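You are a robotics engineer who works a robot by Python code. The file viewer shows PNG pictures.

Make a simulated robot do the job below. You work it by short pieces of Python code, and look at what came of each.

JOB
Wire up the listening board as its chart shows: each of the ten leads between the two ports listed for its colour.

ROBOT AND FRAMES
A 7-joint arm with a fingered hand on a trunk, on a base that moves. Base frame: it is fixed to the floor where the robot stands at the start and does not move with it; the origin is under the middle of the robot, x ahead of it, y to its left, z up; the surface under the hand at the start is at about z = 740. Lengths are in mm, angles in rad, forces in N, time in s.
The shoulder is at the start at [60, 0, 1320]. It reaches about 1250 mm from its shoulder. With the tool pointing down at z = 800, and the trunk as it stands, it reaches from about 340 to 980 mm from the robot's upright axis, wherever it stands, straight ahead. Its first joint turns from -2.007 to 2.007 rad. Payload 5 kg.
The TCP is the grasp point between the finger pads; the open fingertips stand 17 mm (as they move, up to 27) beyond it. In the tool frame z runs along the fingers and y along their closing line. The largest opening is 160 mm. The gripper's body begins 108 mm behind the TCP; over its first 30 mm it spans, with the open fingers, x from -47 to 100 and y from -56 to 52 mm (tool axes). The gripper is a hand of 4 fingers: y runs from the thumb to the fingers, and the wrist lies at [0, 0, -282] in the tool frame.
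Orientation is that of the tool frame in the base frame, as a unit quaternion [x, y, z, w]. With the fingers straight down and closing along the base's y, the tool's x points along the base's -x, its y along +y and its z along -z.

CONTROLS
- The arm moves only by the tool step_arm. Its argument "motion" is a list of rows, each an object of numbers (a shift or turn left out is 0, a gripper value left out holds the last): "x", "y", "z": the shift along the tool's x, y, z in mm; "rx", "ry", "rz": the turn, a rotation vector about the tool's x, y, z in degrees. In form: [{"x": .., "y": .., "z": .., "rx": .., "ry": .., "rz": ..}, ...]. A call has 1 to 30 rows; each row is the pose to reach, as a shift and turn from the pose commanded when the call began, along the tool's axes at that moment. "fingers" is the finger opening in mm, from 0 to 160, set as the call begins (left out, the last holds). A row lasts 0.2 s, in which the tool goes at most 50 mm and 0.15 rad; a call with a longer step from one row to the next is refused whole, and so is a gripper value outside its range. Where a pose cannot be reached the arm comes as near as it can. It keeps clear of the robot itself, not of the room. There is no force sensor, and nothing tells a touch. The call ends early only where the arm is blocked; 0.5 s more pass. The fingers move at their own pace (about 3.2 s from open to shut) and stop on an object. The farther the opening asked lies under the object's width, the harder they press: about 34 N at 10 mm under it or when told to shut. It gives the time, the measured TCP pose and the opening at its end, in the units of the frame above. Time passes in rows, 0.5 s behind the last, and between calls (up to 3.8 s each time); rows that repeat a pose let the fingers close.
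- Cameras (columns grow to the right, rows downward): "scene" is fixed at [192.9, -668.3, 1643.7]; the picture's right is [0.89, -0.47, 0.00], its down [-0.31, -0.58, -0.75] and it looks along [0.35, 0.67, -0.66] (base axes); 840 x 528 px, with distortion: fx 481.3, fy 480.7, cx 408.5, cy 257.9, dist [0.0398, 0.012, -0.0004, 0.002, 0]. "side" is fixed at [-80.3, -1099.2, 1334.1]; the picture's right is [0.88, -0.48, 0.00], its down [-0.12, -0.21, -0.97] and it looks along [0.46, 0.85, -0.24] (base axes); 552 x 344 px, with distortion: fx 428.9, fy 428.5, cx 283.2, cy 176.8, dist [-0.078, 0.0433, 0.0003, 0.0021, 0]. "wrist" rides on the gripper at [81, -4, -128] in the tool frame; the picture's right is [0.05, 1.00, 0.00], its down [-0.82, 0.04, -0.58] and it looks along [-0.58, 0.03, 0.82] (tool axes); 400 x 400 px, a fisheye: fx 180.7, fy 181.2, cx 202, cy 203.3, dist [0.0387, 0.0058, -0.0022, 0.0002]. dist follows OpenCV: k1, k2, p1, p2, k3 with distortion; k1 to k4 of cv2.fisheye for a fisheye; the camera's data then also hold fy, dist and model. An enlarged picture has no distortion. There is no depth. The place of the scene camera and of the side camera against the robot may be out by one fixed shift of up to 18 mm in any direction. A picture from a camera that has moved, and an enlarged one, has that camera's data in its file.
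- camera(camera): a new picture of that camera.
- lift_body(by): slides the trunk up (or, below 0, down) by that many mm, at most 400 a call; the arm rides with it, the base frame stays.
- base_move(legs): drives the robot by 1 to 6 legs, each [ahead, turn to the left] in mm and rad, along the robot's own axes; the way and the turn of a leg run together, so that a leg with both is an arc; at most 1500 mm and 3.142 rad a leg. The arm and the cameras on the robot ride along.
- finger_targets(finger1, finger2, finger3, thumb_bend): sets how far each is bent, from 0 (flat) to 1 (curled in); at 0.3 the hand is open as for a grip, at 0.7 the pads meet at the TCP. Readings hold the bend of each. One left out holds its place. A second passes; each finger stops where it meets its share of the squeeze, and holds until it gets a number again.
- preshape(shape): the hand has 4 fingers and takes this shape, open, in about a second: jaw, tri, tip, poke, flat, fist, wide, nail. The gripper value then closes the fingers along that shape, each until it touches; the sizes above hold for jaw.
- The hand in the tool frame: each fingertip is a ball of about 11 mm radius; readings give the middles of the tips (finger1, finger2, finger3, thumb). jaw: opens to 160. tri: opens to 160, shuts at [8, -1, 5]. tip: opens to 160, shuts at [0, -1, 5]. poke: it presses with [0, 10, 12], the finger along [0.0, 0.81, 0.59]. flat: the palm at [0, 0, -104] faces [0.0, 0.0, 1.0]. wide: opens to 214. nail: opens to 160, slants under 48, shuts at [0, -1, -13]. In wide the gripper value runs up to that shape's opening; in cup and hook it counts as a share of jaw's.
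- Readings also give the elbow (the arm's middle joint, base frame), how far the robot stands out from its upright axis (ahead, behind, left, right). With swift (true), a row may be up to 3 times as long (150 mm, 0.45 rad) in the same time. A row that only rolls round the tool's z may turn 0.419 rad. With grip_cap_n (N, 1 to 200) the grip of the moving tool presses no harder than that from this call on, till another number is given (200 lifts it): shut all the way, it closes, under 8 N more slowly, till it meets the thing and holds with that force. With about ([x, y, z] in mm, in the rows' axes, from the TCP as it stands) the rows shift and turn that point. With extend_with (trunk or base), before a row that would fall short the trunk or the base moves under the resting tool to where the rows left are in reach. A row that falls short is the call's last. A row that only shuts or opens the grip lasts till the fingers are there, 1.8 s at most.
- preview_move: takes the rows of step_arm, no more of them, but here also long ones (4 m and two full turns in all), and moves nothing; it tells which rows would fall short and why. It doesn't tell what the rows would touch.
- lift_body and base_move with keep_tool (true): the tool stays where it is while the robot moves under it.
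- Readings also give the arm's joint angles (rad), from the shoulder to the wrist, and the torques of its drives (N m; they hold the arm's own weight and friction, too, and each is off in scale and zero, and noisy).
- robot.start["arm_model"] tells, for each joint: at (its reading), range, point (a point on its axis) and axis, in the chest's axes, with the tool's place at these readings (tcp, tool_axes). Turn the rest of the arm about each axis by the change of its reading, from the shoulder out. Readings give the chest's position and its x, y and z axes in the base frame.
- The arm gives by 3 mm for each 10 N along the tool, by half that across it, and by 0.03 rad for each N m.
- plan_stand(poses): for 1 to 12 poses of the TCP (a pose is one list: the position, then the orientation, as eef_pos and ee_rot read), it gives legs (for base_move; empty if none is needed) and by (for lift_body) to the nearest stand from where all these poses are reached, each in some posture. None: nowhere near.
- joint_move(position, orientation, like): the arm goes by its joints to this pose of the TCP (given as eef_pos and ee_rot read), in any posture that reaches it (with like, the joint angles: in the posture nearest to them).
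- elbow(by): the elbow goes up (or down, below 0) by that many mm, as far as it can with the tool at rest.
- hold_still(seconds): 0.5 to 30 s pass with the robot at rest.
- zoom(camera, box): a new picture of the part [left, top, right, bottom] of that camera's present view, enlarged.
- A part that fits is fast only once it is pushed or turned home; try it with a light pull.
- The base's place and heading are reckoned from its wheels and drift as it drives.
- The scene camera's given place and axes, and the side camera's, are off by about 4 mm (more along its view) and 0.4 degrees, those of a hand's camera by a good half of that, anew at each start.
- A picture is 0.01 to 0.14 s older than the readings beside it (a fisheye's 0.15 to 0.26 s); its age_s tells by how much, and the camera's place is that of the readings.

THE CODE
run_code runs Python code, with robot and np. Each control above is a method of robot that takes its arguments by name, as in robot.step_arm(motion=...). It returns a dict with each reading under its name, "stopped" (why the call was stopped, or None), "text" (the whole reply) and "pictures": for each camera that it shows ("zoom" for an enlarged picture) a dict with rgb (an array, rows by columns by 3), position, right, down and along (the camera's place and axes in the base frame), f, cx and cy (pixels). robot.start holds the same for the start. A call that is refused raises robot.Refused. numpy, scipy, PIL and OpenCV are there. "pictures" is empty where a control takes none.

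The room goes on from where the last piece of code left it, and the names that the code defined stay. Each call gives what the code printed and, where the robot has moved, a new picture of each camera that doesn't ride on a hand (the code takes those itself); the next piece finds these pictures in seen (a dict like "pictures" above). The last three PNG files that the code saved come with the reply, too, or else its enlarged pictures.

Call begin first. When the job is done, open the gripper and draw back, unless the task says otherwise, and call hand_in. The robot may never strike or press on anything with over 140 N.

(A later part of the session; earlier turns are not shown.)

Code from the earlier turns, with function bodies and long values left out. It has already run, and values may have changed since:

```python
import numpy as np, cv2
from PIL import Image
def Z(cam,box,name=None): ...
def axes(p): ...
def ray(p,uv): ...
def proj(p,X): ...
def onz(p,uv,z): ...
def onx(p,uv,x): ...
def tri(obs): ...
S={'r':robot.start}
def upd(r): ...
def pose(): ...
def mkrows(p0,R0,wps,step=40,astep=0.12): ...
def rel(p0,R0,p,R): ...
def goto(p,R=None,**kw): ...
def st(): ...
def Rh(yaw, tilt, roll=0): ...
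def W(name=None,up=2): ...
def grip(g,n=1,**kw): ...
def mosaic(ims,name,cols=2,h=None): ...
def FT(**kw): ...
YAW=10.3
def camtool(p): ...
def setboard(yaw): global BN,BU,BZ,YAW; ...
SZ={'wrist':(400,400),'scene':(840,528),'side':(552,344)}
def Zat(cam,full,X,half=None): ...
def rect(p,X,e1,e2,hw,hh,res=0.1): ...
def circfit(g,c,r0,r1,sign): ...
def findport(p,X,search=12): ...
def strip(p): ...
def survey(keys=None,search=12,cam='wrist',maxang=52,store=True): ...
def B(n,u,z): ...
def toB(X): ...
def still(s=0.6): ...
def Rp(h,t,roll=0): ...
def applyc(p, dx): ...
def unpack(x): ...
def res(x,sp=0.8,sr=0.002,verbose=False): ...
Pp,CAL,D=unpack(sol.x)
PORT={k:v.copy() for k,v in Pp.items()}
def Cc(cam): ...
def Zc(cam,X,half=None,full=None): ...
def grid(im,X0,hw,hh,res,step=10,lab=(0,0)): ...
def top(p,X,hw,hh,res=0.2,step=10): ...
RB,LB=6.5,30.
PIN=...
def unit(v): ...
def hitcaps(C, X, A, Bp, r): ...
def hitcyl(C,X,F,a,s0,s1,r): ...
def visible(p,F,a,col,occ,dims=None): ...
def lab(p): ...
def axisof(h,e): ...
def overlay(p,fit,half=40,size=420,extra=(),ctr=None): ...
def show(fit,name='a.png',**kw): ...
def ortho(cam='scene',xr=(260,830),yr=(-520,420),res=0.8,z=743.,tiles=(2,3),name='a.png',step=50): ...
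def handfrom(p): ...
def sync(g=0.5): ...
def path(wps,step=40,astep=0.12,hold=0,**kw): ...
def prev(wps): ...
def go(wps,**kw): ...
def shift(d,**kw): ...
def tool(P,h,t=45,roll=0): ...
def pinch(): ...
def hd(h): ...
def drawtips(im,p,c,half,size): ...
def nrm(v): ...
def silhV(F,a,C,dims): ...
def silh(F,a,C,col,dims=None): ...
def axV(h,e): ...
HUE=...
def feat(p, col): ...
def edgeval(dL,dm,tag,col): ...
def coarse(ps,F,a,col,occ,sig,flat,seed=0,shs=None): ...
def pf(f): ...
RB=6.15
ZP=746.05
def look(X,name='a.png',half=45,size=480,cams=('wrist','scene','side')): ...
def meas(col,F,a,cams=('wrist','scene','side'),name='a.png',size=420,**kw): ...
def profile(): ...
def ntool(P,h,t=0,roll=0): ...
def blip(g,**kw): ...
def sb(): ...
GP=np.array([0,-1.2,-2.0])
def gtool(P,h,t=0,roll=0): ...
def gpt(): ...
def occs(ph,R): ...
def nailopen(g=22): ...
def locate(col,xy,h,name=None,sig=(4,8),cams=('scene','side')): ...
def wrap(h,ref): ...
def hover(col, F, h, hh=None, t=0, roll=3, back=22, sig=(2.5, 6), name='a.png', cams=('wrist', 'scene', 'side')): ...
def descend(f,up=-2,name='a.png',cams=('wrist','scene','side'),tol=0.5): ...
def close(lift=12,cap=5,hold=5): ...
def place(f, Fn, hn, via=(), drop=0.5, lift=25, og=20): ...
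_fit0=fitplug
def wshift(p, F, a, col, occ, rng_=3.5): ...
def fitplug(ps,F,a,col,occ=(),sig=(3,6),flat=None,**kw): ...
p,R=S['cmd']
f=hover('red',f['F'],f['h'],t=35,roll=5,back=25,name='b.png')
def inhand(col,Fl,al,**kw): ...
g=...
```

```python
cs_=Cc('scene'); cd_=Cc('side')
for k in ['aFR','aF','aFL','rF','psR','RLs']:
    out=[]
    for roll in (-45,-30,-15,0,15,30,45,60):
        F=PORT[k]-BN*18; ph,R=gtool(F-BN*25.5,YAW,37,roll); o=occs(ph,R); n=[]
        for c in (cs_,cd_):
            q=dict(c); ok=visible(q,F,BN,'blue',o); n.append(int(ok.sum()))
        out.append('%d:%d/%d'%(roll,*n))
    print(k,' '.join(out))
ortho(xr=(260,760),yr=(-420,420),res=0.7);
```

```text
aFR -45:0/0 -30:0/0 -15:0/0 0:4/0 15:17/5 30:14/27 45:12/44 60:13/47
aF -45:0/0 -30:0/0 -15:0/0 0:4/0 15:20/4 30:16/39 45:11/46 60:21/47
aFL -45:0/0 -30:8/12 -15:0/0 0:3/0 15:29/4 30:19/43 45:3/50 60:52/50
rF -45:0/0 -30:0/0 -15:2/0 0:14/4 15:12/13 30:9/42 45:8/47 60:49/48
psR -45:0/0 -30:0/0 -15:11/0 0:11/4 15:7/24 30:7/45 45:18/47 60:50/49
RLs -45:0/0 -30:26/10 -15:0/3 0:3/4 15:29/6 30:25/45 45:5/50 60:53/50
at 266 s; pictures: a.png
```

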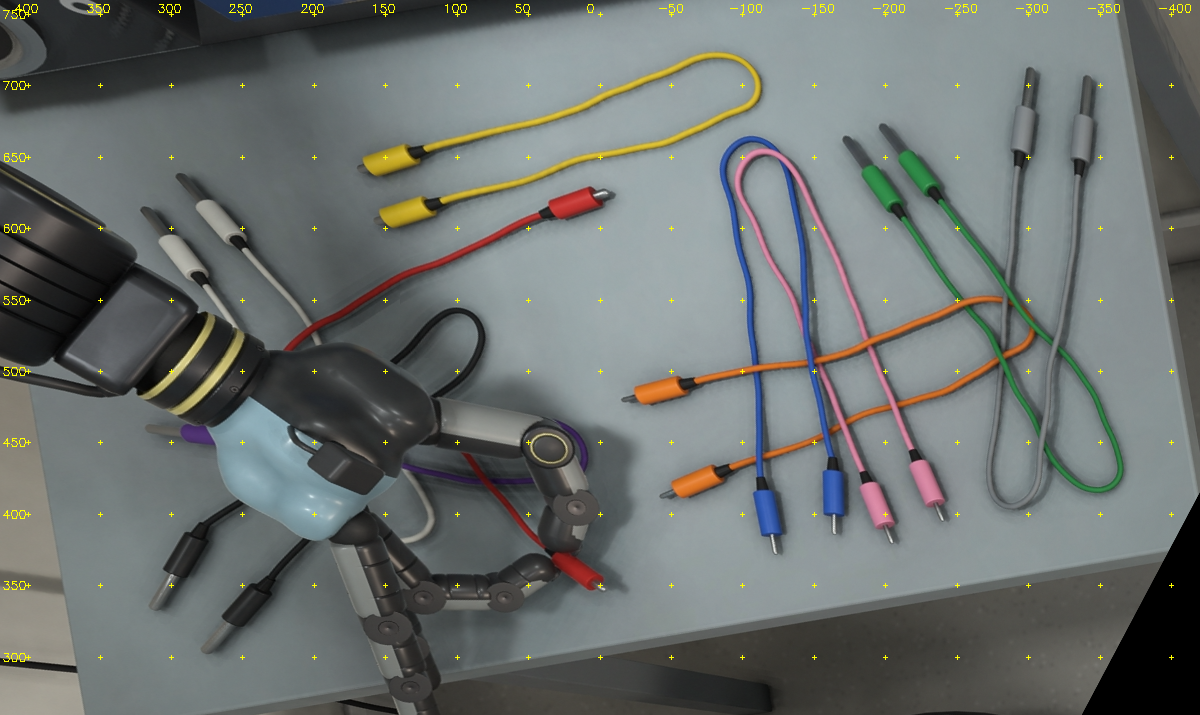

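```python
G=np.array([548,-18,ZP+6]); 
go([gtool(gpt()+[0,0,35],-126,35,5),gtool([470,0,800],-95,35,9),gtool(G+[0,0,25],-70,35,11)],step=25); still(); sync(1)
go([gtool(G,-70,35,11)],step=8); grip(20,1,grip_cap_n=200); shift([0,0,30],step=10)
go([gtool([480,150,950],-20,20,0),gtool([480,260,1030],10,20,0)]); still(); sync(1)
full=Cc('scene'); ims=[]
X0=B(723.1,-82,940); res=0.8
us=np.arange(330,-490,-res); zs=np.arange(1140,760,-res); G=np.stack([np.full((len(zs),len(us)),723.1),np.broadcast_to(us,(len(zs),len(us))),np.broadcast_to(zs[:,None],(len(zs),len(us)))],-1); G=G[...,0:1]*BN+G[...,1:2]*BU+G[...,2:3]*BZ
def panel(name='a.png',n=723.1,cam='scene',res=0.8):
    full=Cc(cam); us=np.arange(330,-490,-res); zs=np.arange(1140,740,-res); G=n*BN+us[None,:,None]*BU+zs[:,None,None]*BZ; out=np.zeros(G.shape,np.uint8); w,h=SZ[cam]
    for jj in np.array_split(np.arange(len(us)),3):
        g=G[:,jj[0]:jj[-1]+1]; uv=proj(full,g[::10,::10].reshape(-1,3)); lo=np.clip(uv.min(0)-6,0,[w-20,h-20]); hi=np.clip(uv.max(0)+6,20,[w,h])
        p=applyc(Z(cam,[lo[0],lo[1],hi[0],hi[1]]),CAL[cam]); uv=proj(p,g.reshape(-1,3)).reshape(g.shape[0],g.shape[1],2).astype(np.float32); out[:,jj[0]:jj[-1]+1]=cv2.remap(p['rgb'],uv[...,0],uv[...,1],cv2.INTER_LINEAR)
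    out=(255*(out/255.)**0.65).astype(np.uint8)
    for u in range(-450,301,50):
        cv2.putText(out,str(u),(int((330-u)/res)-14,12),0,0.4,(255,255,0),1)
        for z in range(750,1101,50): cv2.drawMarker(out,(int((330-u)/res),int((1140-z)/res)),(255,255,0),cv2.MARKER_CROSS,5,1); cv2.putText(out,str(z),(2,int((1140-z)/res)+4),0,0.4,(255,255,0),1)
    if name: Image.fromarray(out).save(name)
    return out
panel('a.png'); ortho(xr=(260,760),yr=(-420,450),res=0.7,name='b.png');
```

```text
at 277 s; pictures: scene, side, a.png, b.png
```

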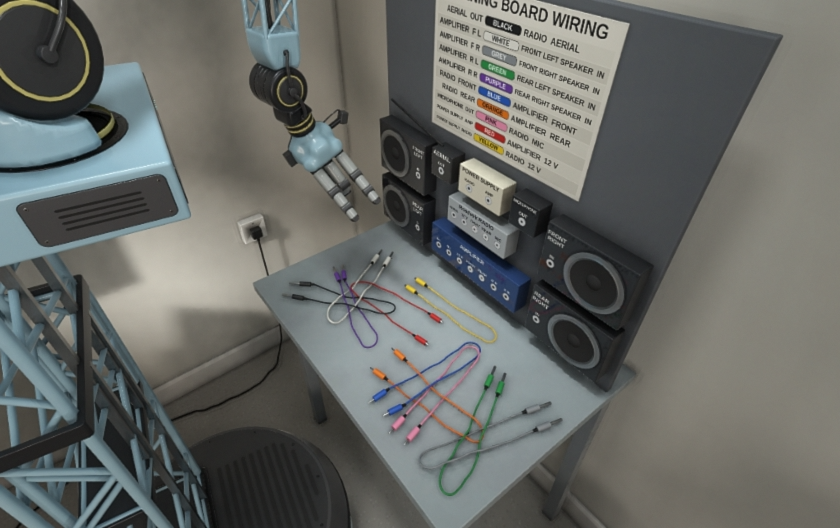

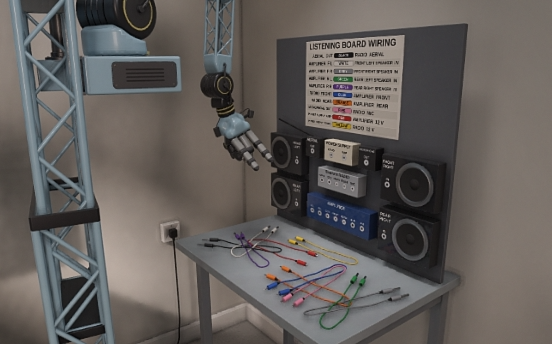

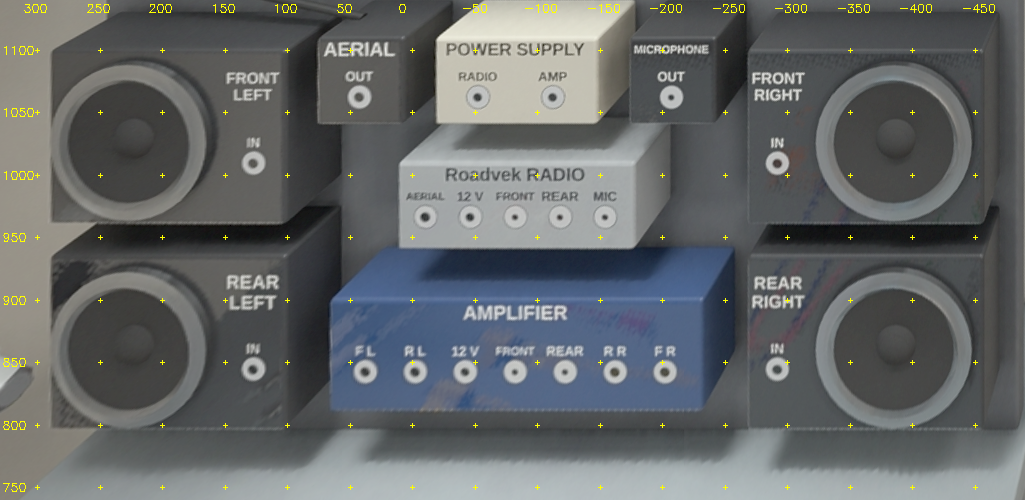

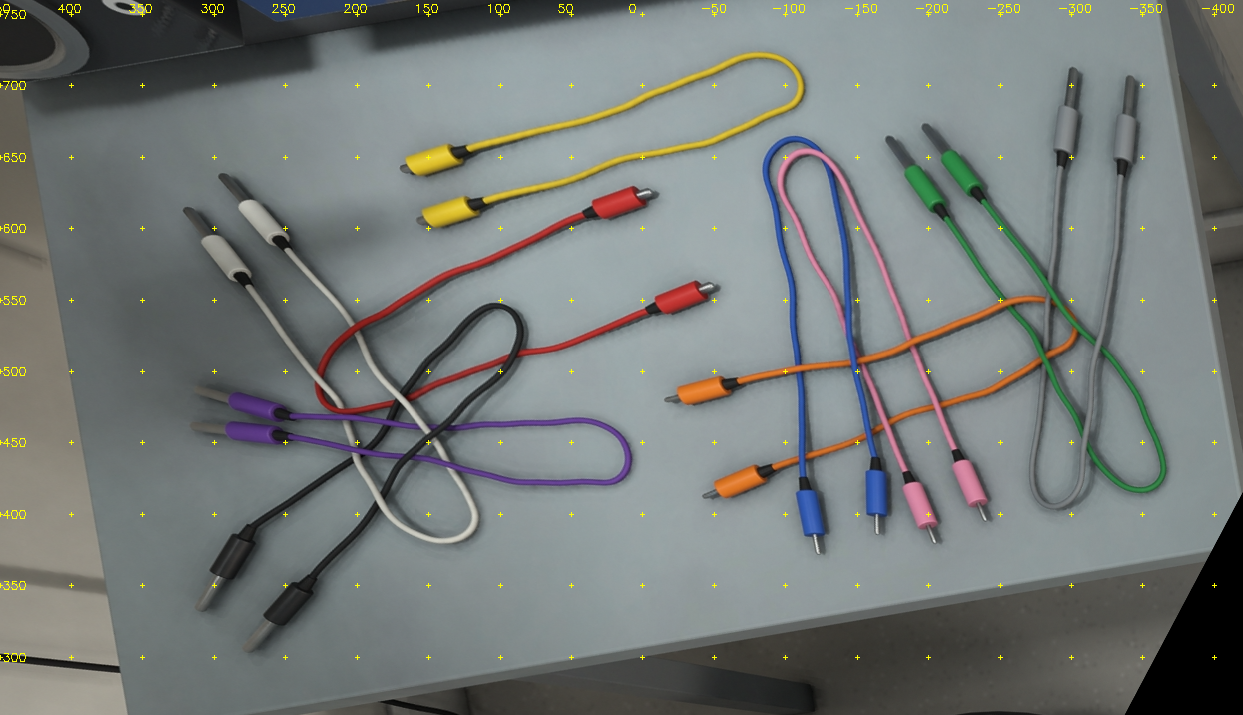

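```python
BOX=[(-229,65,812,902),(-176,11,941,1011),(-146,-19,1041,1111),(8,76,1041,1111),(-240,-174,1041,1111),(103,289,797,937),(103,289,962,1100),(-454,-268,797,937),(-454,-268,962,1100)]
def spheres(gap=4):
    o=[]; w=gap/2-2
    def cap(a,b,r0,r1,nm):
        a=np.array(a,float); b=np.array(b,float); n=int(np.linalg.norm(b-a)/6)+2
        for t in np.linspace(0,1,n): o.append((*(a+(b-a)*t),r0+(r1-r0)*t,nm))
    cap([0,12+w,-12],[0,38+w,-19],10,10.5,0); cap([0,38+w,-19],[0,54+w,-52],12.5,13,0); cap([0,54+w,-52],[0,40,-110],13,14,0)
    cap([0,-15-w,-14],[0,-36-w,-20],12.5,13.5,1); cap([0,-36-w,-20],[0,-58-w,-55],15,17,1); cap([0,-58-w,-55],[0,-35,-110],17,18,1)
    for x,nm in ((30,2),(-30,3)): cap([x,125,-15.5],[x,108,-35],10,11,nm); cap([x,108,-35],[x,45,-105],13,14,nm)
    for x in (-28,0,28):
        for y in (-34,0,32): cap([x,y,-126],[x,y,-150],22,22,4)
    cap([84,-4,-131],[60,-4,-135],21,14,5); cap([0,0,-170],[0,0,-240],45,45,6); cap([0,0,-282],[0,0,-283],78,78,6)
    return np.array(o)
SPH=spheres(); NM=['f2','thumb','f1','f3','palm','cam','wrist']
def clear(p,R,plugs=(),sph=None,table=False):
    sph=SPH if sph is None else sph
    X=toB(p+R.apply(sph[:,:3])); d=np.where(np.abs(X[:,1]+82)<480,781-X[:,0],300.)
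    for u0,u1,z0,z1 in BOX:
        q=np.stack([723.1-X[:,0],np.maximum(u0-X[:,1],X[:,1]-u1),np.maximum(z0-X[:,2],X[:,2]-z1)],1); d=np.minimum(d,np.linalg.norm(np.maximum(q,0),axis=1)+np.minimum(q.max(1),0))
    for k in plugs:
        c=toB(PORT[k]); rr=np.hypot(X[:,1]-c[1],X[:,2]-c[2])
        for L,r in ((30,6),(40,3.4),(55,2)): d=np.minimum(d,np.hypot(np.maximum(rr-r,0),np.maximum(723.1-L-X[:,0],0)))
    if table: d=np.minimum(d,X[:,2]-740)
    d=d-sph[:,3]; i=d.argmin(); return d[i],NM[int(sph[i,4])]
DONE=[]
def go(wps,margin=8,**kw):
    rows=mkrows(*S['cmd'],wps,20,0.1); c=min((clear(p,R,DONE) for p,R in rows),key=lambda x:x[0])
    if c[0]<margin and c[0]<clear(*S['cmd'],DONE)[0]-0.5: raise RuntimeError('too near the board: %.1f %s'%c)
    t=prev(wps)
    if not t.startswith('every'): raise RuntimeError(t)
    return path(wps,**kw)
def curh():
    y=S['cmd'][1].apply([0,1,0]); return wrap(np.degrees(np.arctan2(y[1],y[0]))+90,S.get('h',0))
def via(P,h,t=0,roll=0):
    return (np.array(P,float),h,t,roll)
def fly(vs,step=35,**kw):
    # vs: (grip point, heading (unwrapped), tilt, roll); turns are split so that their sense is kept
    wps=[]; P0_=gpt(); h0=curh(); t0,r0=S.get('tr',(20,0))
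    for P,h,t,r in vs:
        P=np.array(P,float); n=int(abs(h-h0)//70)+1
        for i in range(1,n+1):
            s=i/n; wps.append(gtool(P0_+(P-P0_)*s,h0+(h-h0)*s,t0+(t-t0)*s,r0+(r-r0)*s))
        P0_,h0,t0,r0=P,h,t,r
    r=go(wps,step=step,**kw); S['h']=h0; S['tr']=(t0,r0); return r
S['h']=10
def pick(col,xy,h,hh=None,t=0,roll=4,back=20,up=-2,pre=(),high=70,name='a.png',loc=True,cams=('wrist','scene','side'),cap=5,og=22):
    nailopen(og)
    if hh is None: hh=h
    if loc:
        f=locate(col,xy,h); pf(f); hn=wrap(f['h'],h); F=f['F']
        if np.linalg.norm(F[:2]-xy[:2])>12 or abs(hn-h)>20: show(f,name); raise RuntimeError('plug not where expected')
        hh+=hn-h; h=hn
    else: F=np.r_[xy[:2],ZP]
    fly(list(pre)+[via(F-hd(h)*back+[0,0,high],hh,t,roll)])
    f=hover(col,F,h,hh,t,roll,back,name=None,cams=cams)
    n,m=map(int,f['q'][0].split('/'))
    if n<0.6*m or m<25: show(f,name); raise RuntimeError('poor fit')
    g=descend(f,up,name=None,cams=cams); close(cap=cap); still(); S['h']=f['hh']
    g=inhand(col,g['Fl'],g['al'],sig=(1.5,4),name=name,cams=cams); g['hh']=f['hh']; g['ph']=f['h']
    if g['F'][2]<ZP+4: raise RuntimeError('not lifted')
    return g
def lay(g,xy,h,vias=(),drop=0.5,lift=40,t=None,roll=None):
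    # h: the plug's heading, unwrapped along the way from the pick
    t0,r0=S['tr']; t=t0 if t is None else t; roll=r0 if roll is None else roll; hh=g['hh']+h-g['ph']; R=Rp(hh,t,roll)
    p=np.r_[xy[:2],ZP]-R.apply(g['Fl']); zs=[(p+R.apply(g['Fl']-g['al']*s))[2] for s in (0,30)]; p=p+[0,0,ZP-min(zs)+drop]; G=p+R.apply(GP)
    fly([(P,g['hh']+hv-g['ph'],t0,r0) for P,hv in vias]+[(G+[0,0,15],hh,t,roll)],step=25); still(); sync(1)
    go([(p,R)],step=6); grip(20,1,grip_cap_n=200); shift([0,0,lift],step=12)
g=pick('red',np.array([622,-1.]),-73,pre=[via([540,100,950],-60,0,4)])
```

```text
red F [622.04   0.42 746.06] h -70.4 e -0.0 q ['58/72', '22/72'] sh [] sd [0.12 0.2  0.1  0.49 0.17]
red F [622.02   0.4  746.07] h -70.3 e -0.0 q ['67/72', '53/59', '33/72'] sh [0.07 1.65 0.53] sd [0.13 0.22 0.09 0.33 0.16]
 dz 4 err [-0.67 -1.14 -1.09] q ['61/72', '42/54', '24/57'] tq [-41.95, -3.32, -1.28]
 dz 0 err [-0.2   0.11  0.31] q ['68/72', '38/50', '22/56'] tq [-42.55, -3.28, -0.71]
289.1 fingers gap 114.4 [0.16, 0.74, 0.16, 0.59] [[30.2, 109.0, -2.4], [0.5, 10.2, -12.0], [-30.3, 108.4, -1.7], [0.2, -16.3, -13.4]]
inhand: back 20.2 deep 1.4 lat -1.3 tilt -0.4 yaw 0.7 F [622.11   1.72 758.63] q ['42/46', '37/44', '26/45'] sh [-0.63  0.46  0.37]
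at 290 s; pictures: scene, side, a.png
```

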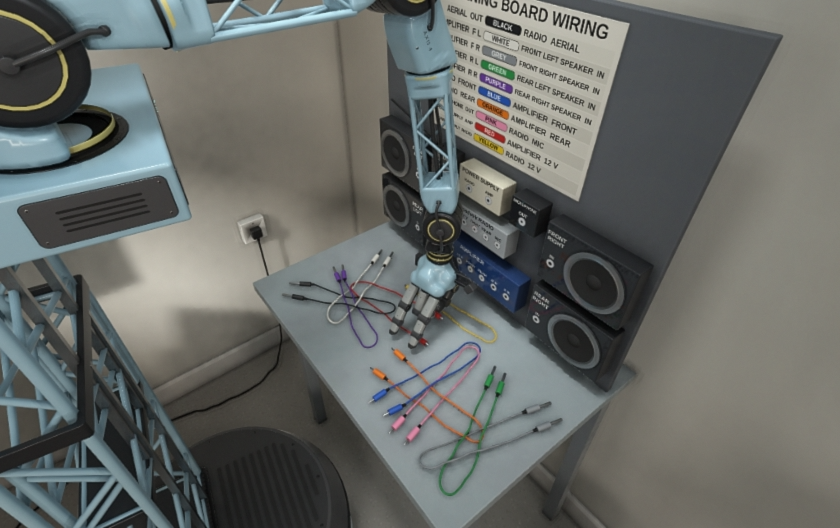

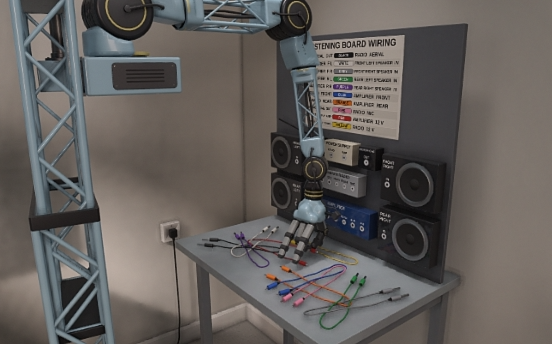

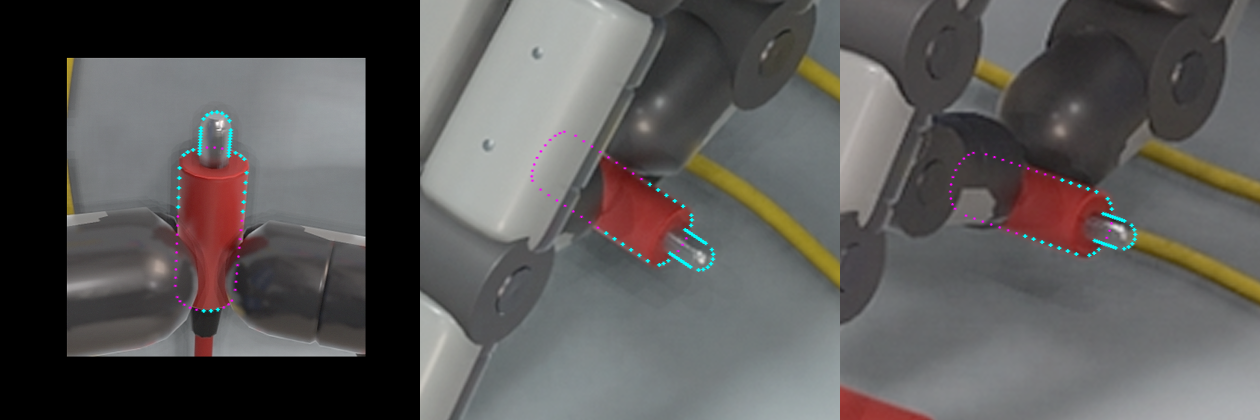

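```python
def away(P=(470,330,1020),h=None):
    h0=curh(); p=gpt()
    fly([via([min(p[0],600),p[1],max(p[2],900)],h0,0,0),via(P,h0 if h is None else h,0,0)]); still(); sync(1)
lay(g,np.array([465,372.]),175,vias=[([590,50,820],-65),([540,190,900],0),([540,310,870],90),([505,362,800],160)])
away((470,400,1000),100); ortho(xr=(260,720),yr=(-120,450),res=0.6,tiles=(2,2));
```

```text
Traceback (most recent call last):
  File "code38", line 5, in <module>
    lay(g,np.array([465,372.]),175,vias=[([590,50,820],-65),([540,190,900],0),([540,310,870],90),([505,362,800],160)])
    ~~~^^^^^^^^^^^^^^^^^^^^^^^^^^^^^^^^^^^^^^^^^^^^^^^^^^^^^^^^^^^^^^^^^^^^^^^^^^^^^^^^^^^^^^^^^^^^^^^^^^^^^^^^^^^^^^^
  File "code37", line 67, in lay
    fly([(P,g['hh']+hv-g['ph'],t0,r0) for P,hv in vias]+[(G+[0,0,15],hh,t,roll)],step=25); still(); sync(1)
    ~~~^^^^^^^^^^^^^^^^^^^^^^^^^^^^^^^^^^^^^^^^^^^^^^^^^^^^^^^^^^^^^^^^^^^^^^^^^^^^^^^^^^
  File "code37", line 45, in fly
    r=go(wps,step=step,**kw); S['h']=h0; S['tr']=(t0,r0); return r
  File "code37", line 29, in go
    if c[0]<margin and c[0]<clear(*S['cmd'],DONE)[0]-0.5: raise RuntimeError('too near the board: %.1f %s'%c)
                                                          ^^^^^^^^^^^^^^^^^^^^^^^^^^^^^^^^^^^^^^^^^^^^^^^^^^^
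RuntimeError: too near the board: 0.6 f1
at 290 s; pictures: none, as the robot has not moved
```

```python
lay(g,np.array([465,372.]),175,vias=[([590,50,820],-65),([530,190,900],0),([510,300,870],90),([495,360,800],160)])
away((470,400,1000),100); ortho(xr=(260,720),yr=(-120,450),res=0.6,tiles=(2,2));
```

```text
Traceback (most recent call last):
  File "code39", line 2, in <module>
    lay(g,np.array([465,372.]),175,vias=[([590,50,820],-65),([530,190,900],0),([510,300,870],90),([495,360,800],160)])
    ~~~^^^^^^^^^^^^^^^^^^^^^^^^^^^^^^^^^^^^^^^^^^^^^^^^^^^^^^^^^^^^^^^^^^^^^^^^^^^^^^^^^^^^^^^^^^^^^^^^^^^^^^^^^^^^^^^
  File "code37", line 67, in lay
    fly([(P,g['hh']+hv-g['ph'],t0,r0) for P,hv in vias]+[(G+[0,0,15],hh,t,roll)],step=25); still(); sync(1)
    ~~~^^^^^^^^^^^^^^^^^^^^^^^^^^^^^^^^^^^^^^^^^^^^^^^^^^^^^^^^^^^^^^^^^^^^^^^^^^^^^^^^^^
  File "code37", line 45, in fly
    r=go(wps,step=step,**kw); S['h']=h0; S['tr']=(t0,r0); return r
  File "code37", line 31, in go
    if not t.startswith('every'): raise RuntimeError(t)
                                  ^^^^^^^^^^^^^^^^^^^^^
RuntimeError: would fall short: row 5, 6 (row 5: joint 7 at its end (1 is at the shoulder); short by 16.0 mm and 1.955 rad; another posture of the arm reaches the last pose; with extend_with the robot looks for a place from which the rows are in reach)
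at 290 s; pictures: scene, side
```

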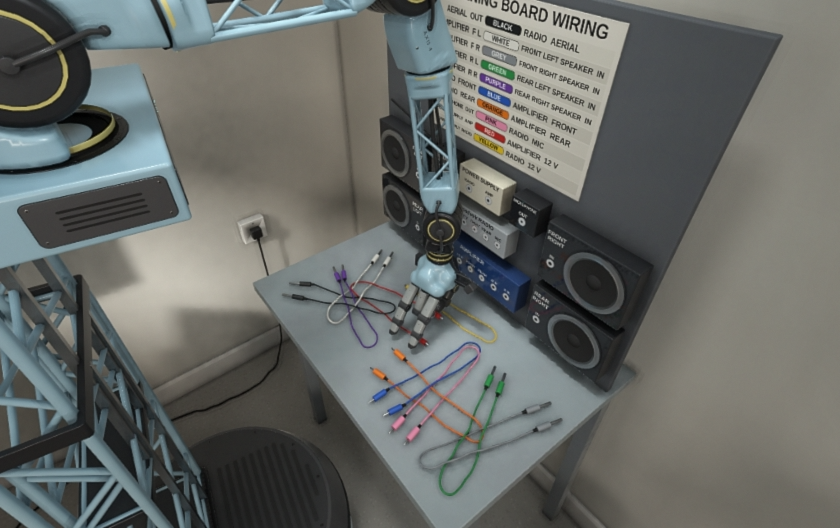

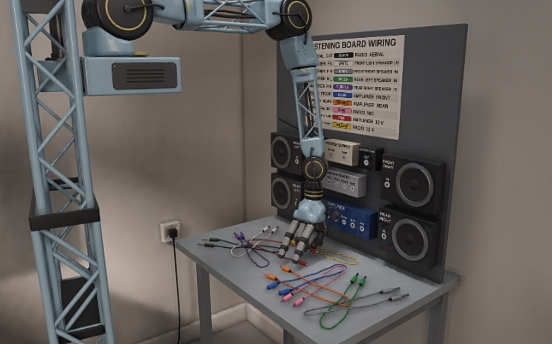

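```python
st(); print([l for l in S['r']['text'].split('\n') if 'allow' in l])
for name,wp in {
 'a':[gtool([590,50,820],-65,0,4),gtool([530,190,900],0,0,4),gtool([520,250,880],45,0,4),gtool([510,300,870],90,0,4),gtool([495,360,800],130,0,4),gtool([495,360,800],160,0,4),gtool([485,370,760],175,0,4)],
 'b':[gtool([590,50,820],-65,15,4),gtool([530,190,900],0,20,4),gtool([520,250,880],45,20,4),gtool([510,300,870],90,20,4),gtool([495,360,800],130,20,4),gtool([495,360,800],160,10,4),gtool([485,370,760],175,0,4)],
 'c':[gtool([590,50,820],-65,0,4),gtool([530,190,900],-120,0,4),gtool([510,300,870],-160,0,4),gtool([485,370,760],-185,0,4)]}.items():
    print(name,prev(wp))
```

```text
t 289.7 p [614.2, 19.3, 756.7] gap 116.1 bend [0.14, 0.74, 0.14, 0.59] tips [[29.8, 110.4, -2.8], [0.5, 10.2, -12.0], [-29.4, 109.8, -3.3], [0.2, -16.3, -13.4]] q [-0.166, 1.456, -0.136, 1.634, 0.799, 0.169, 2.149] elbow [556.6, 79.0, 1495.0]
[]
a would fall short: row 5, 6 (row 5: joint 7 at its end (1 is at the shoulder); short by 32.0 mm and 1.902 rad; another posture of the arm reaches the last pose; with extend_with the robot looks for a place from which the rows are in reach)
b would fall short: row 5, 6, 7 (row 5: joint 7 at its end (1 is at the shoulder); short by 37.0 mm and 2.199 rad; another posture of the arm reaches the last pose; with extend_with the robot looks for a place from which the rows are in reach)
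c would fall short: row 3 (row 3: joint 7 at its end (1 is at the shoulder); short by 55.0 mm and 0.332 rad; another posture of the arm reaches the last pose; with extend_with the robot looks for a place from which the rows are in reach)
at 290 s; pictures: scene, side
```

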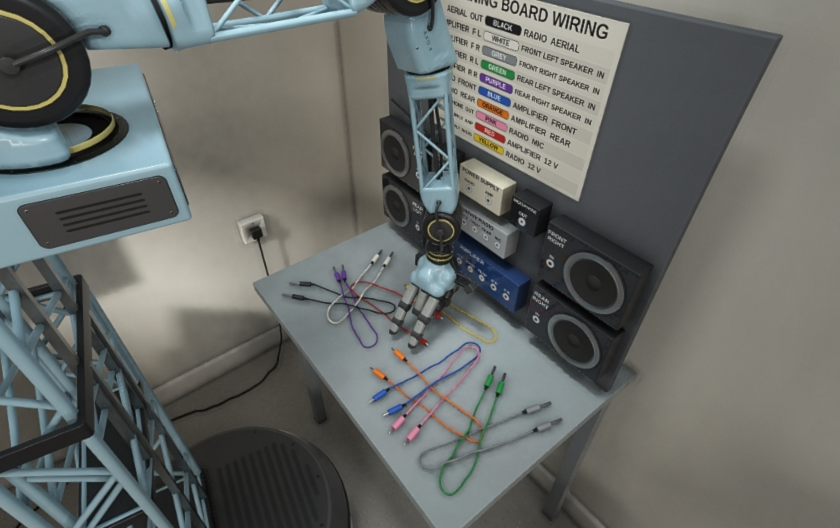

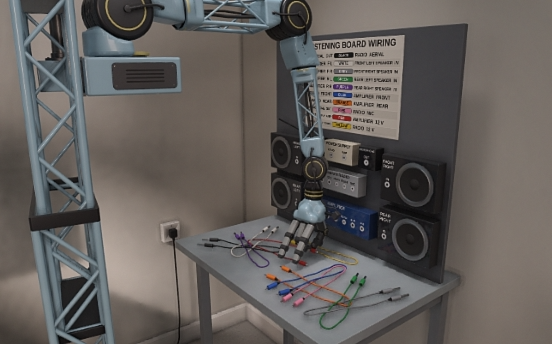

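```python
def rels(p0,R0,rows):
    out=[]; last=np.zeros(3)
    for p,R in rows:
        d=R0.inv().apply(np.array(p,float)-p0); rv=(R0.inv()*R).as_rotvec(); m=np.linalg.norm(rv)
        if m>1e-6: rv=min((rv*(1+k*2*np.pi/m) for k in (0,-1,1)),key=lambda v:np.linalg.norm(v-last))
        last=rv; rv=np.degrees(rv); out.append(dict(x=float(d[0]),y=float(d[1]),z=float(d[2]),rx=float(rv[0]),ry=float(rv[1]),rz=float(rv[2])))
    return out
def prev(wps):
    rows=mkrows(*S['cmd'],wps,400,0.6)
    if len(rows)>30: rows=wps
    return robot.preview_move(motion=rels(*S['cmd'],rows))['text'].split('\n')[0]
def path(wps,step=40,astep=0.12,hold=0,**kw):
    p0,R0=S['cmd']
    rows=mkrows(p0,R0,wps,step,astep); rows+=[rows[-1]]*hold
    while rows:
        ch=rows[:22]; rows=rows[22:]
        r=upd(robot.step_arm(motion=rels(p0,R0,ch),**kw))
        p0,R0=ch[-1]; S['cmd']=(p0,R0); pe,Re=pose()
        if r.get('stopped') or np.linalg.norm(pe-p0)>12 or (Re.inv()*R0).magnitude()>0.06:
            print('SHORT',pe-p0,r['text'][:600]); S['cmd']=pose(); raise RuntimeError('short')
    return r
lay(g,np.array([465,372.]),175,vias=[([590,50,820],-65),([530,190,900],0),([510,300,870],90),([495,360,800],160)])
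away((470,400,1000),100); ortho(xr=(260,720),yr=(-120,450),res=0.6,tiles=(2,2));
```

```text
at 308 s; pictures: scene, side, a.png
```

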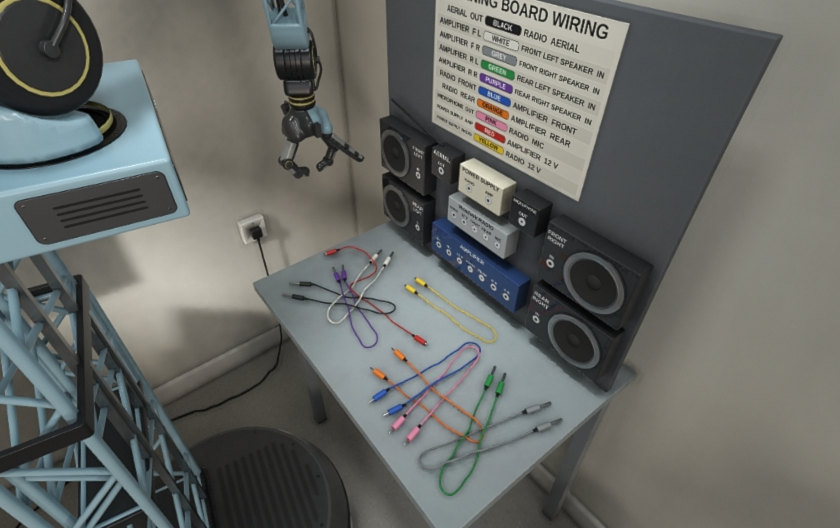

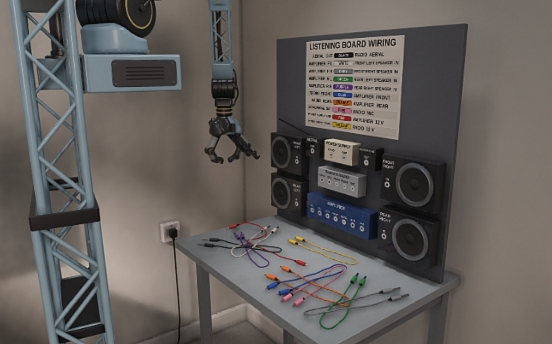

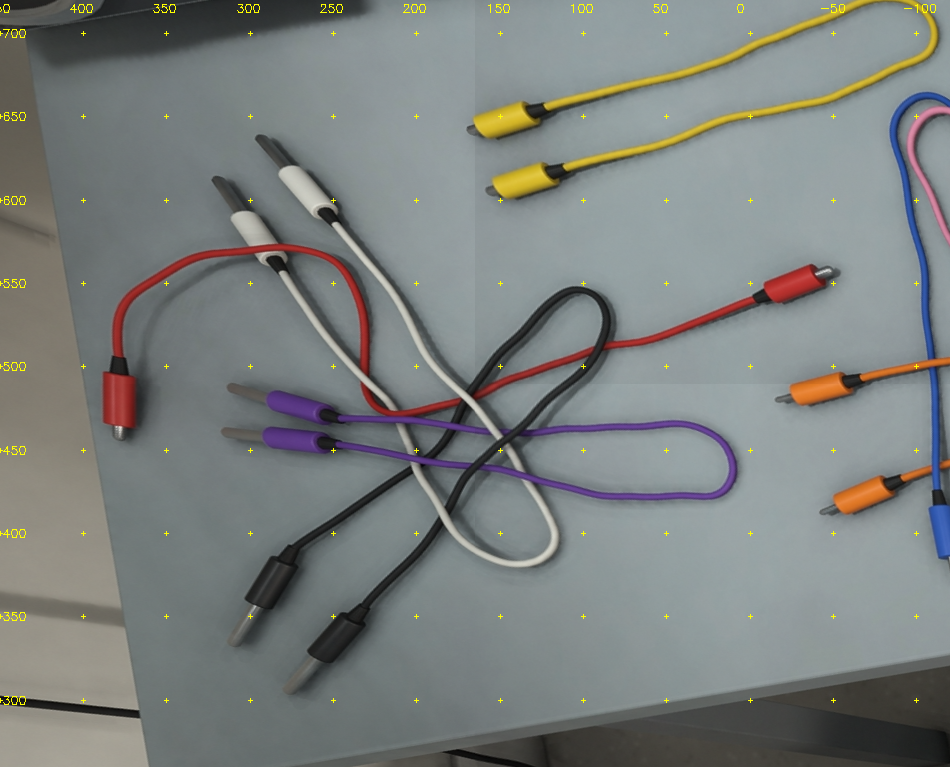

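```python
g=pick('black',np.array([328,259.]),136,hh=-44,pre=[via([400,280,900],-44,0,4)])
```

```text
black F [326.04 255.22 746.05] h 138.2 e 0.0 q ['50/65', '62/68'] sh [] sd [0.12 0.22 0.09 0.57 0.16]
black F [325.89 255.36 746.06] h 137.9 e -0.0 q ['57/63', '18/18', '28/31'] sh [ 1.19  0.   -0.44] sd [0.19 0.3  0.09 0.2  0.16]
 dz 4 err [-1.15  0.64  0.8 ] q ['58/63', '14/15', '21/28'] tq [-33.61, 2.84, 3.27]
 dz 0 err [0.   0.85 4.02] q ['57/63', '13/13', '20/26'] tq [-32.48, 1.32, 0.85]
324.1 fingers gap 115.9 [0.14, 0.73, 0.13, 0.59] [[30.0, 111.0, -3.0], [0.4, 11.8, -10.2], [-30.4, 110.6, -3.0], [0.7, -15.8, -13.8]]
inhand: back 20.6 deep 1.2 lat 0.1 tilt -0.3 yaw -0.1 F [327.19 255.86 755.63] q ['35/40', '7/7', '13/21'] sh [ 0.98  0.37 -0.22]
at 325 s; pictures: scene, side, a.png
```

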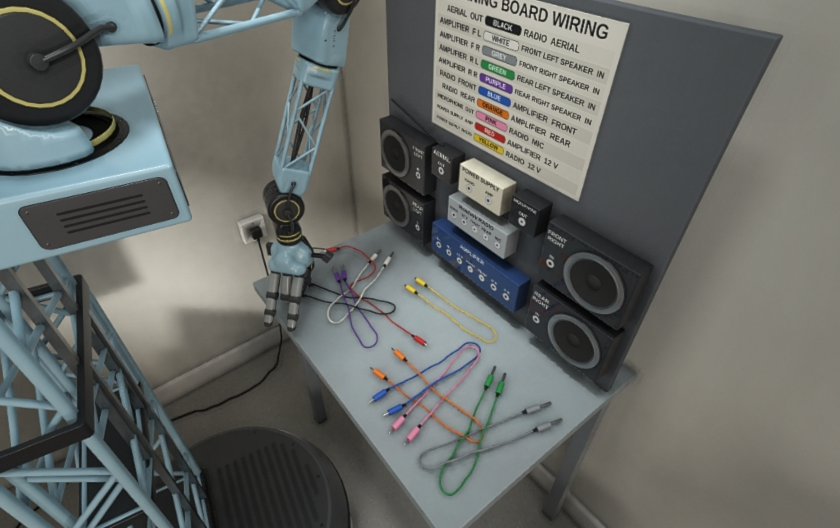

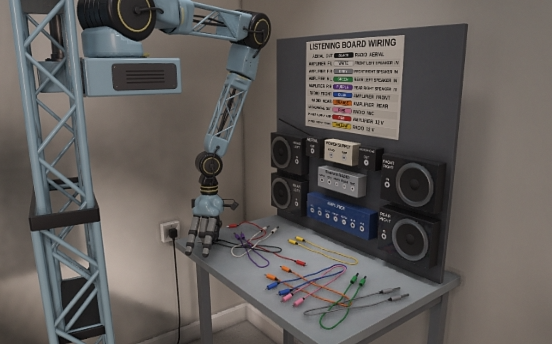

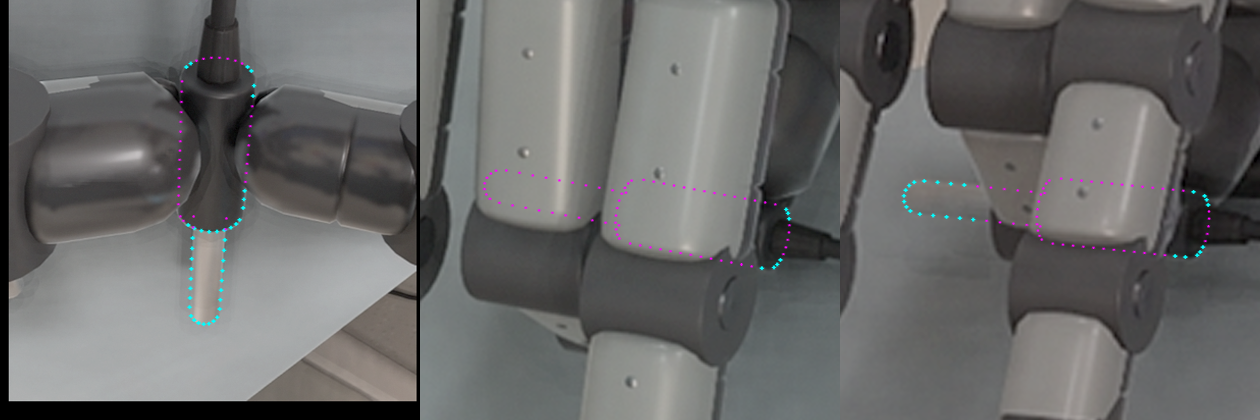

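```python
lay(g,np.array([578,-198.]),262,vias=[([370,220,830],138),([440,170,930],160),([530,60,970],205),([585,-60,890],250),([585,-150,800],262)])
away((470,330,1020),60); ortho(xr=(260,720),yr=(-260,450),res=0.65,tiles=(2,3));
```

```text
at 342 s; pictures: scene, side, a.png
```

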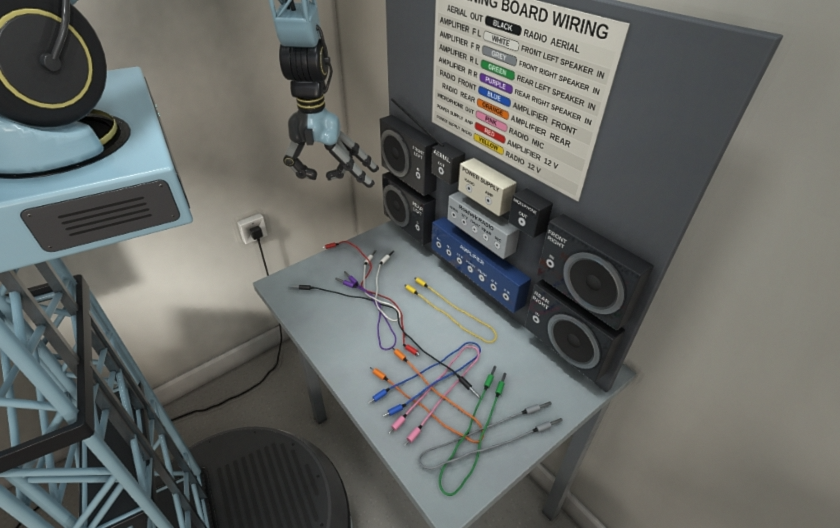

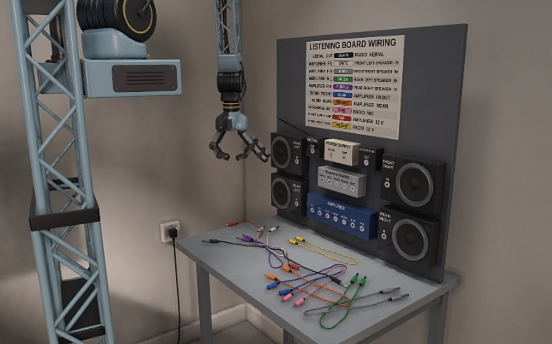

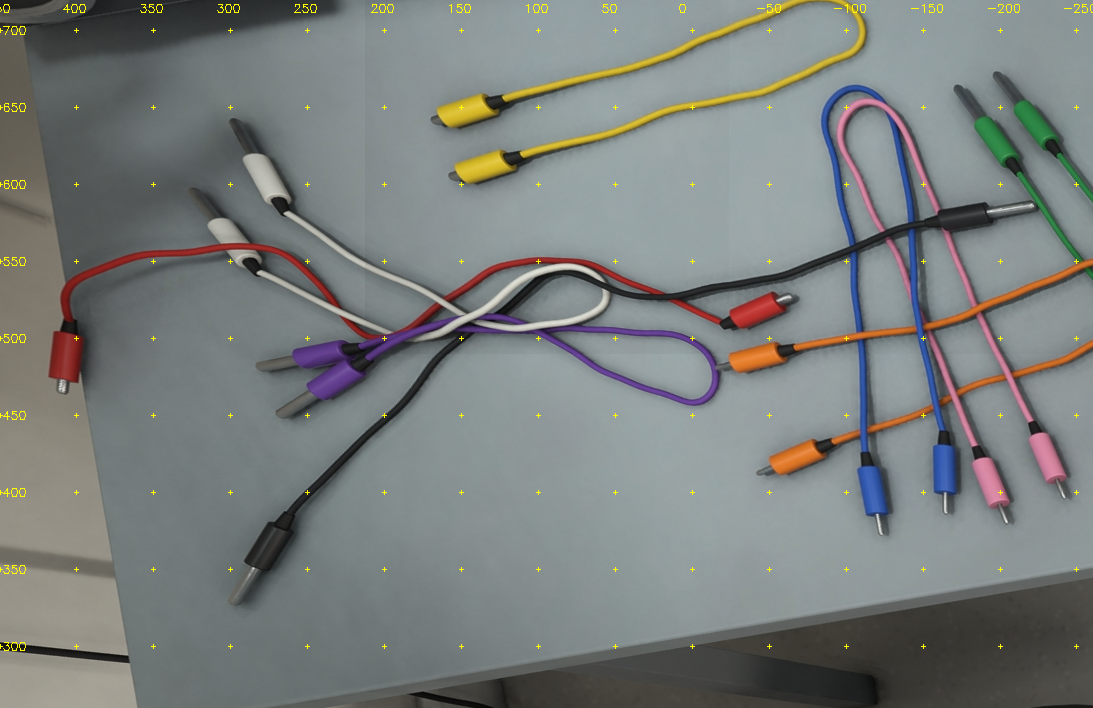

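```python
fly([via([500,140,880],10,35,0)]); still(); sync(1)
ims=[]
for X in ([510,190,745],[520,90,745]):
    p=Zc('wrist',np.array(X),half=50); im=top(p,X,60,60,0.17,20); ims.append((255*(im/255.)**0.75).astype(np.uint8))
mosaic(ims,'a.png')
f=meas('red',[470,402,742],hd(180),cams=('scene','side'),sig=(6,12),name='b.png'); pf(f)
```

```text
red F [472.44 402.35 747.36] h -175.6 e 3.5 q ['0/0', '55/72'] sh [] sd [1.64 4.33 1.72 2.2  1.  ]
at 345 s; pictures: scene, side, a.png, b.png
```

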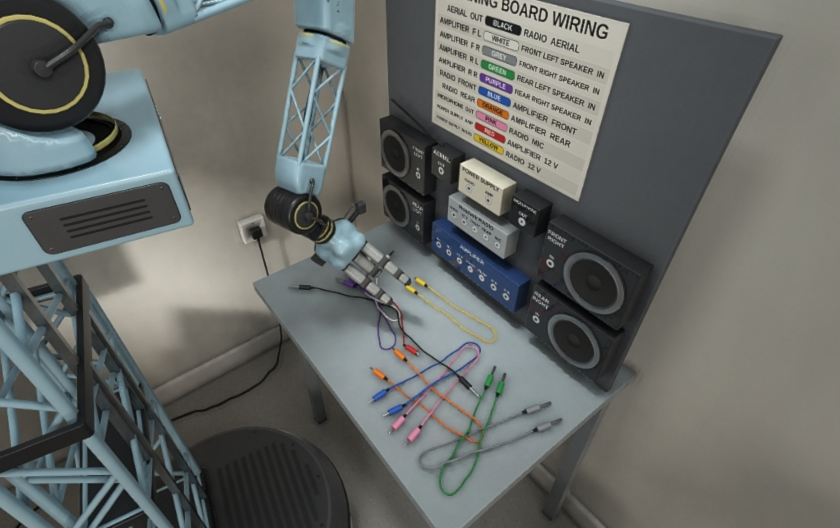

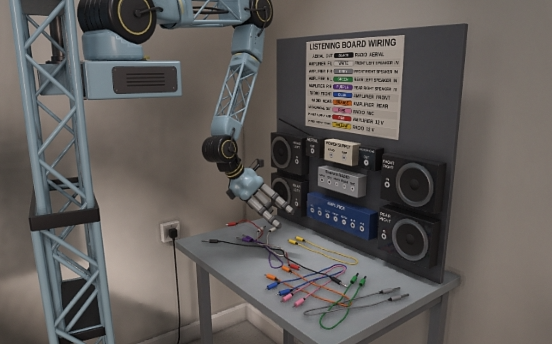

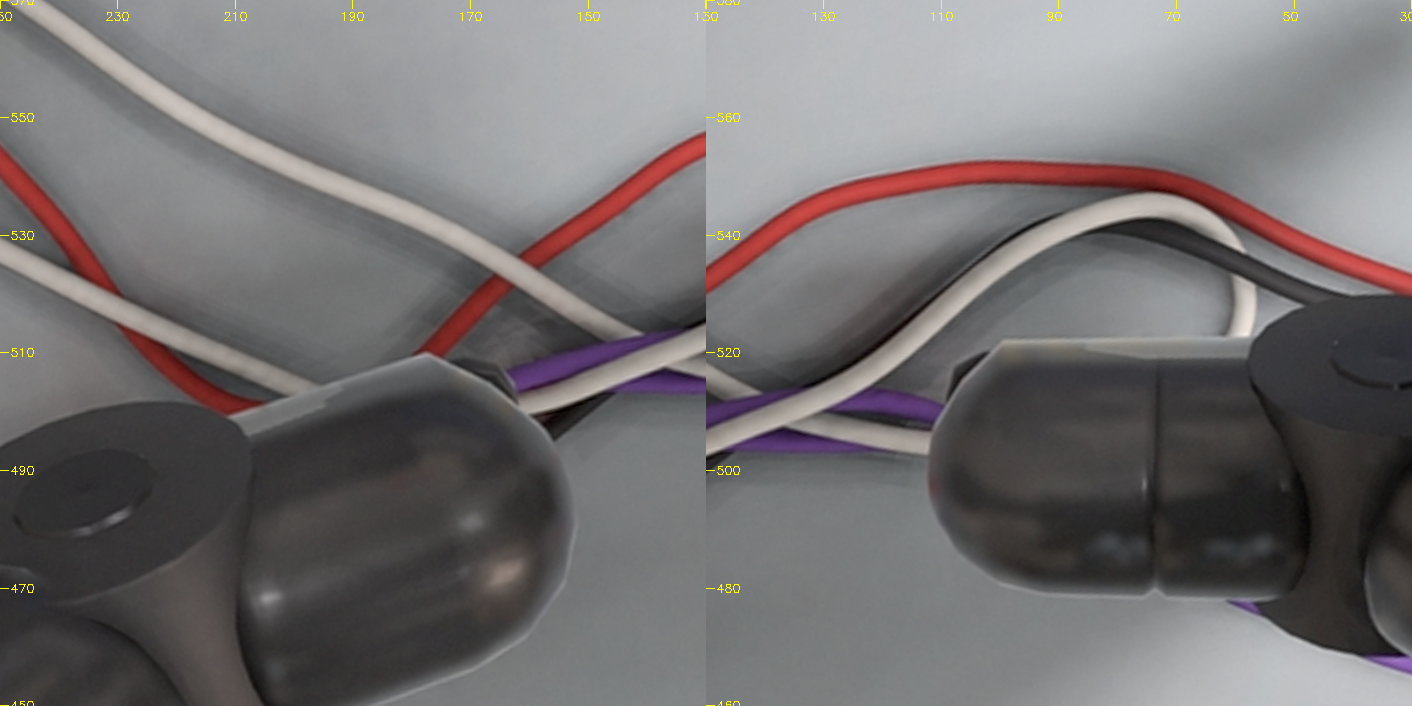

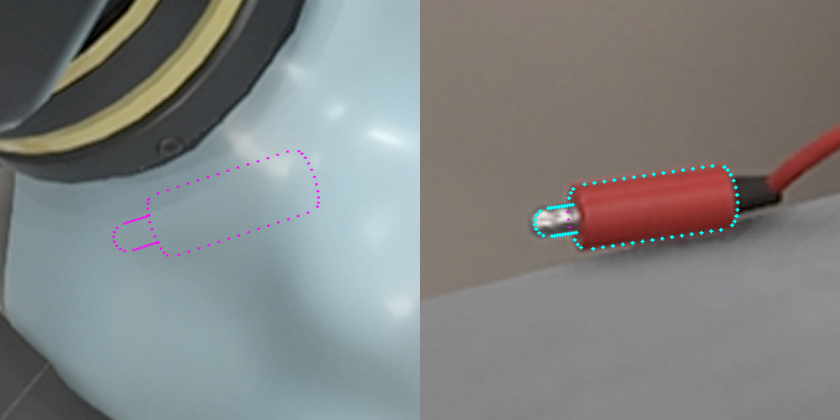

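```python
fly([via([440,140,880],10,42,0)]); still(); sync(1)
def wtop(Xs,hw=60,res=0.17,name='a.png',half=46):
    ims=[]
    for X in Xs:
        p=Zc('wrist',np.array(X),half=half); im=top(p,X,hw,hw,res,20); ims.append((255*(im/255.)**0.75).astype(np.uint8))
    mosaic(ims,name,len(ims))
wtop([[500,205,745],[510,100,745]])
```

```text
at 346 s; pictures: scene, side, a.png
```

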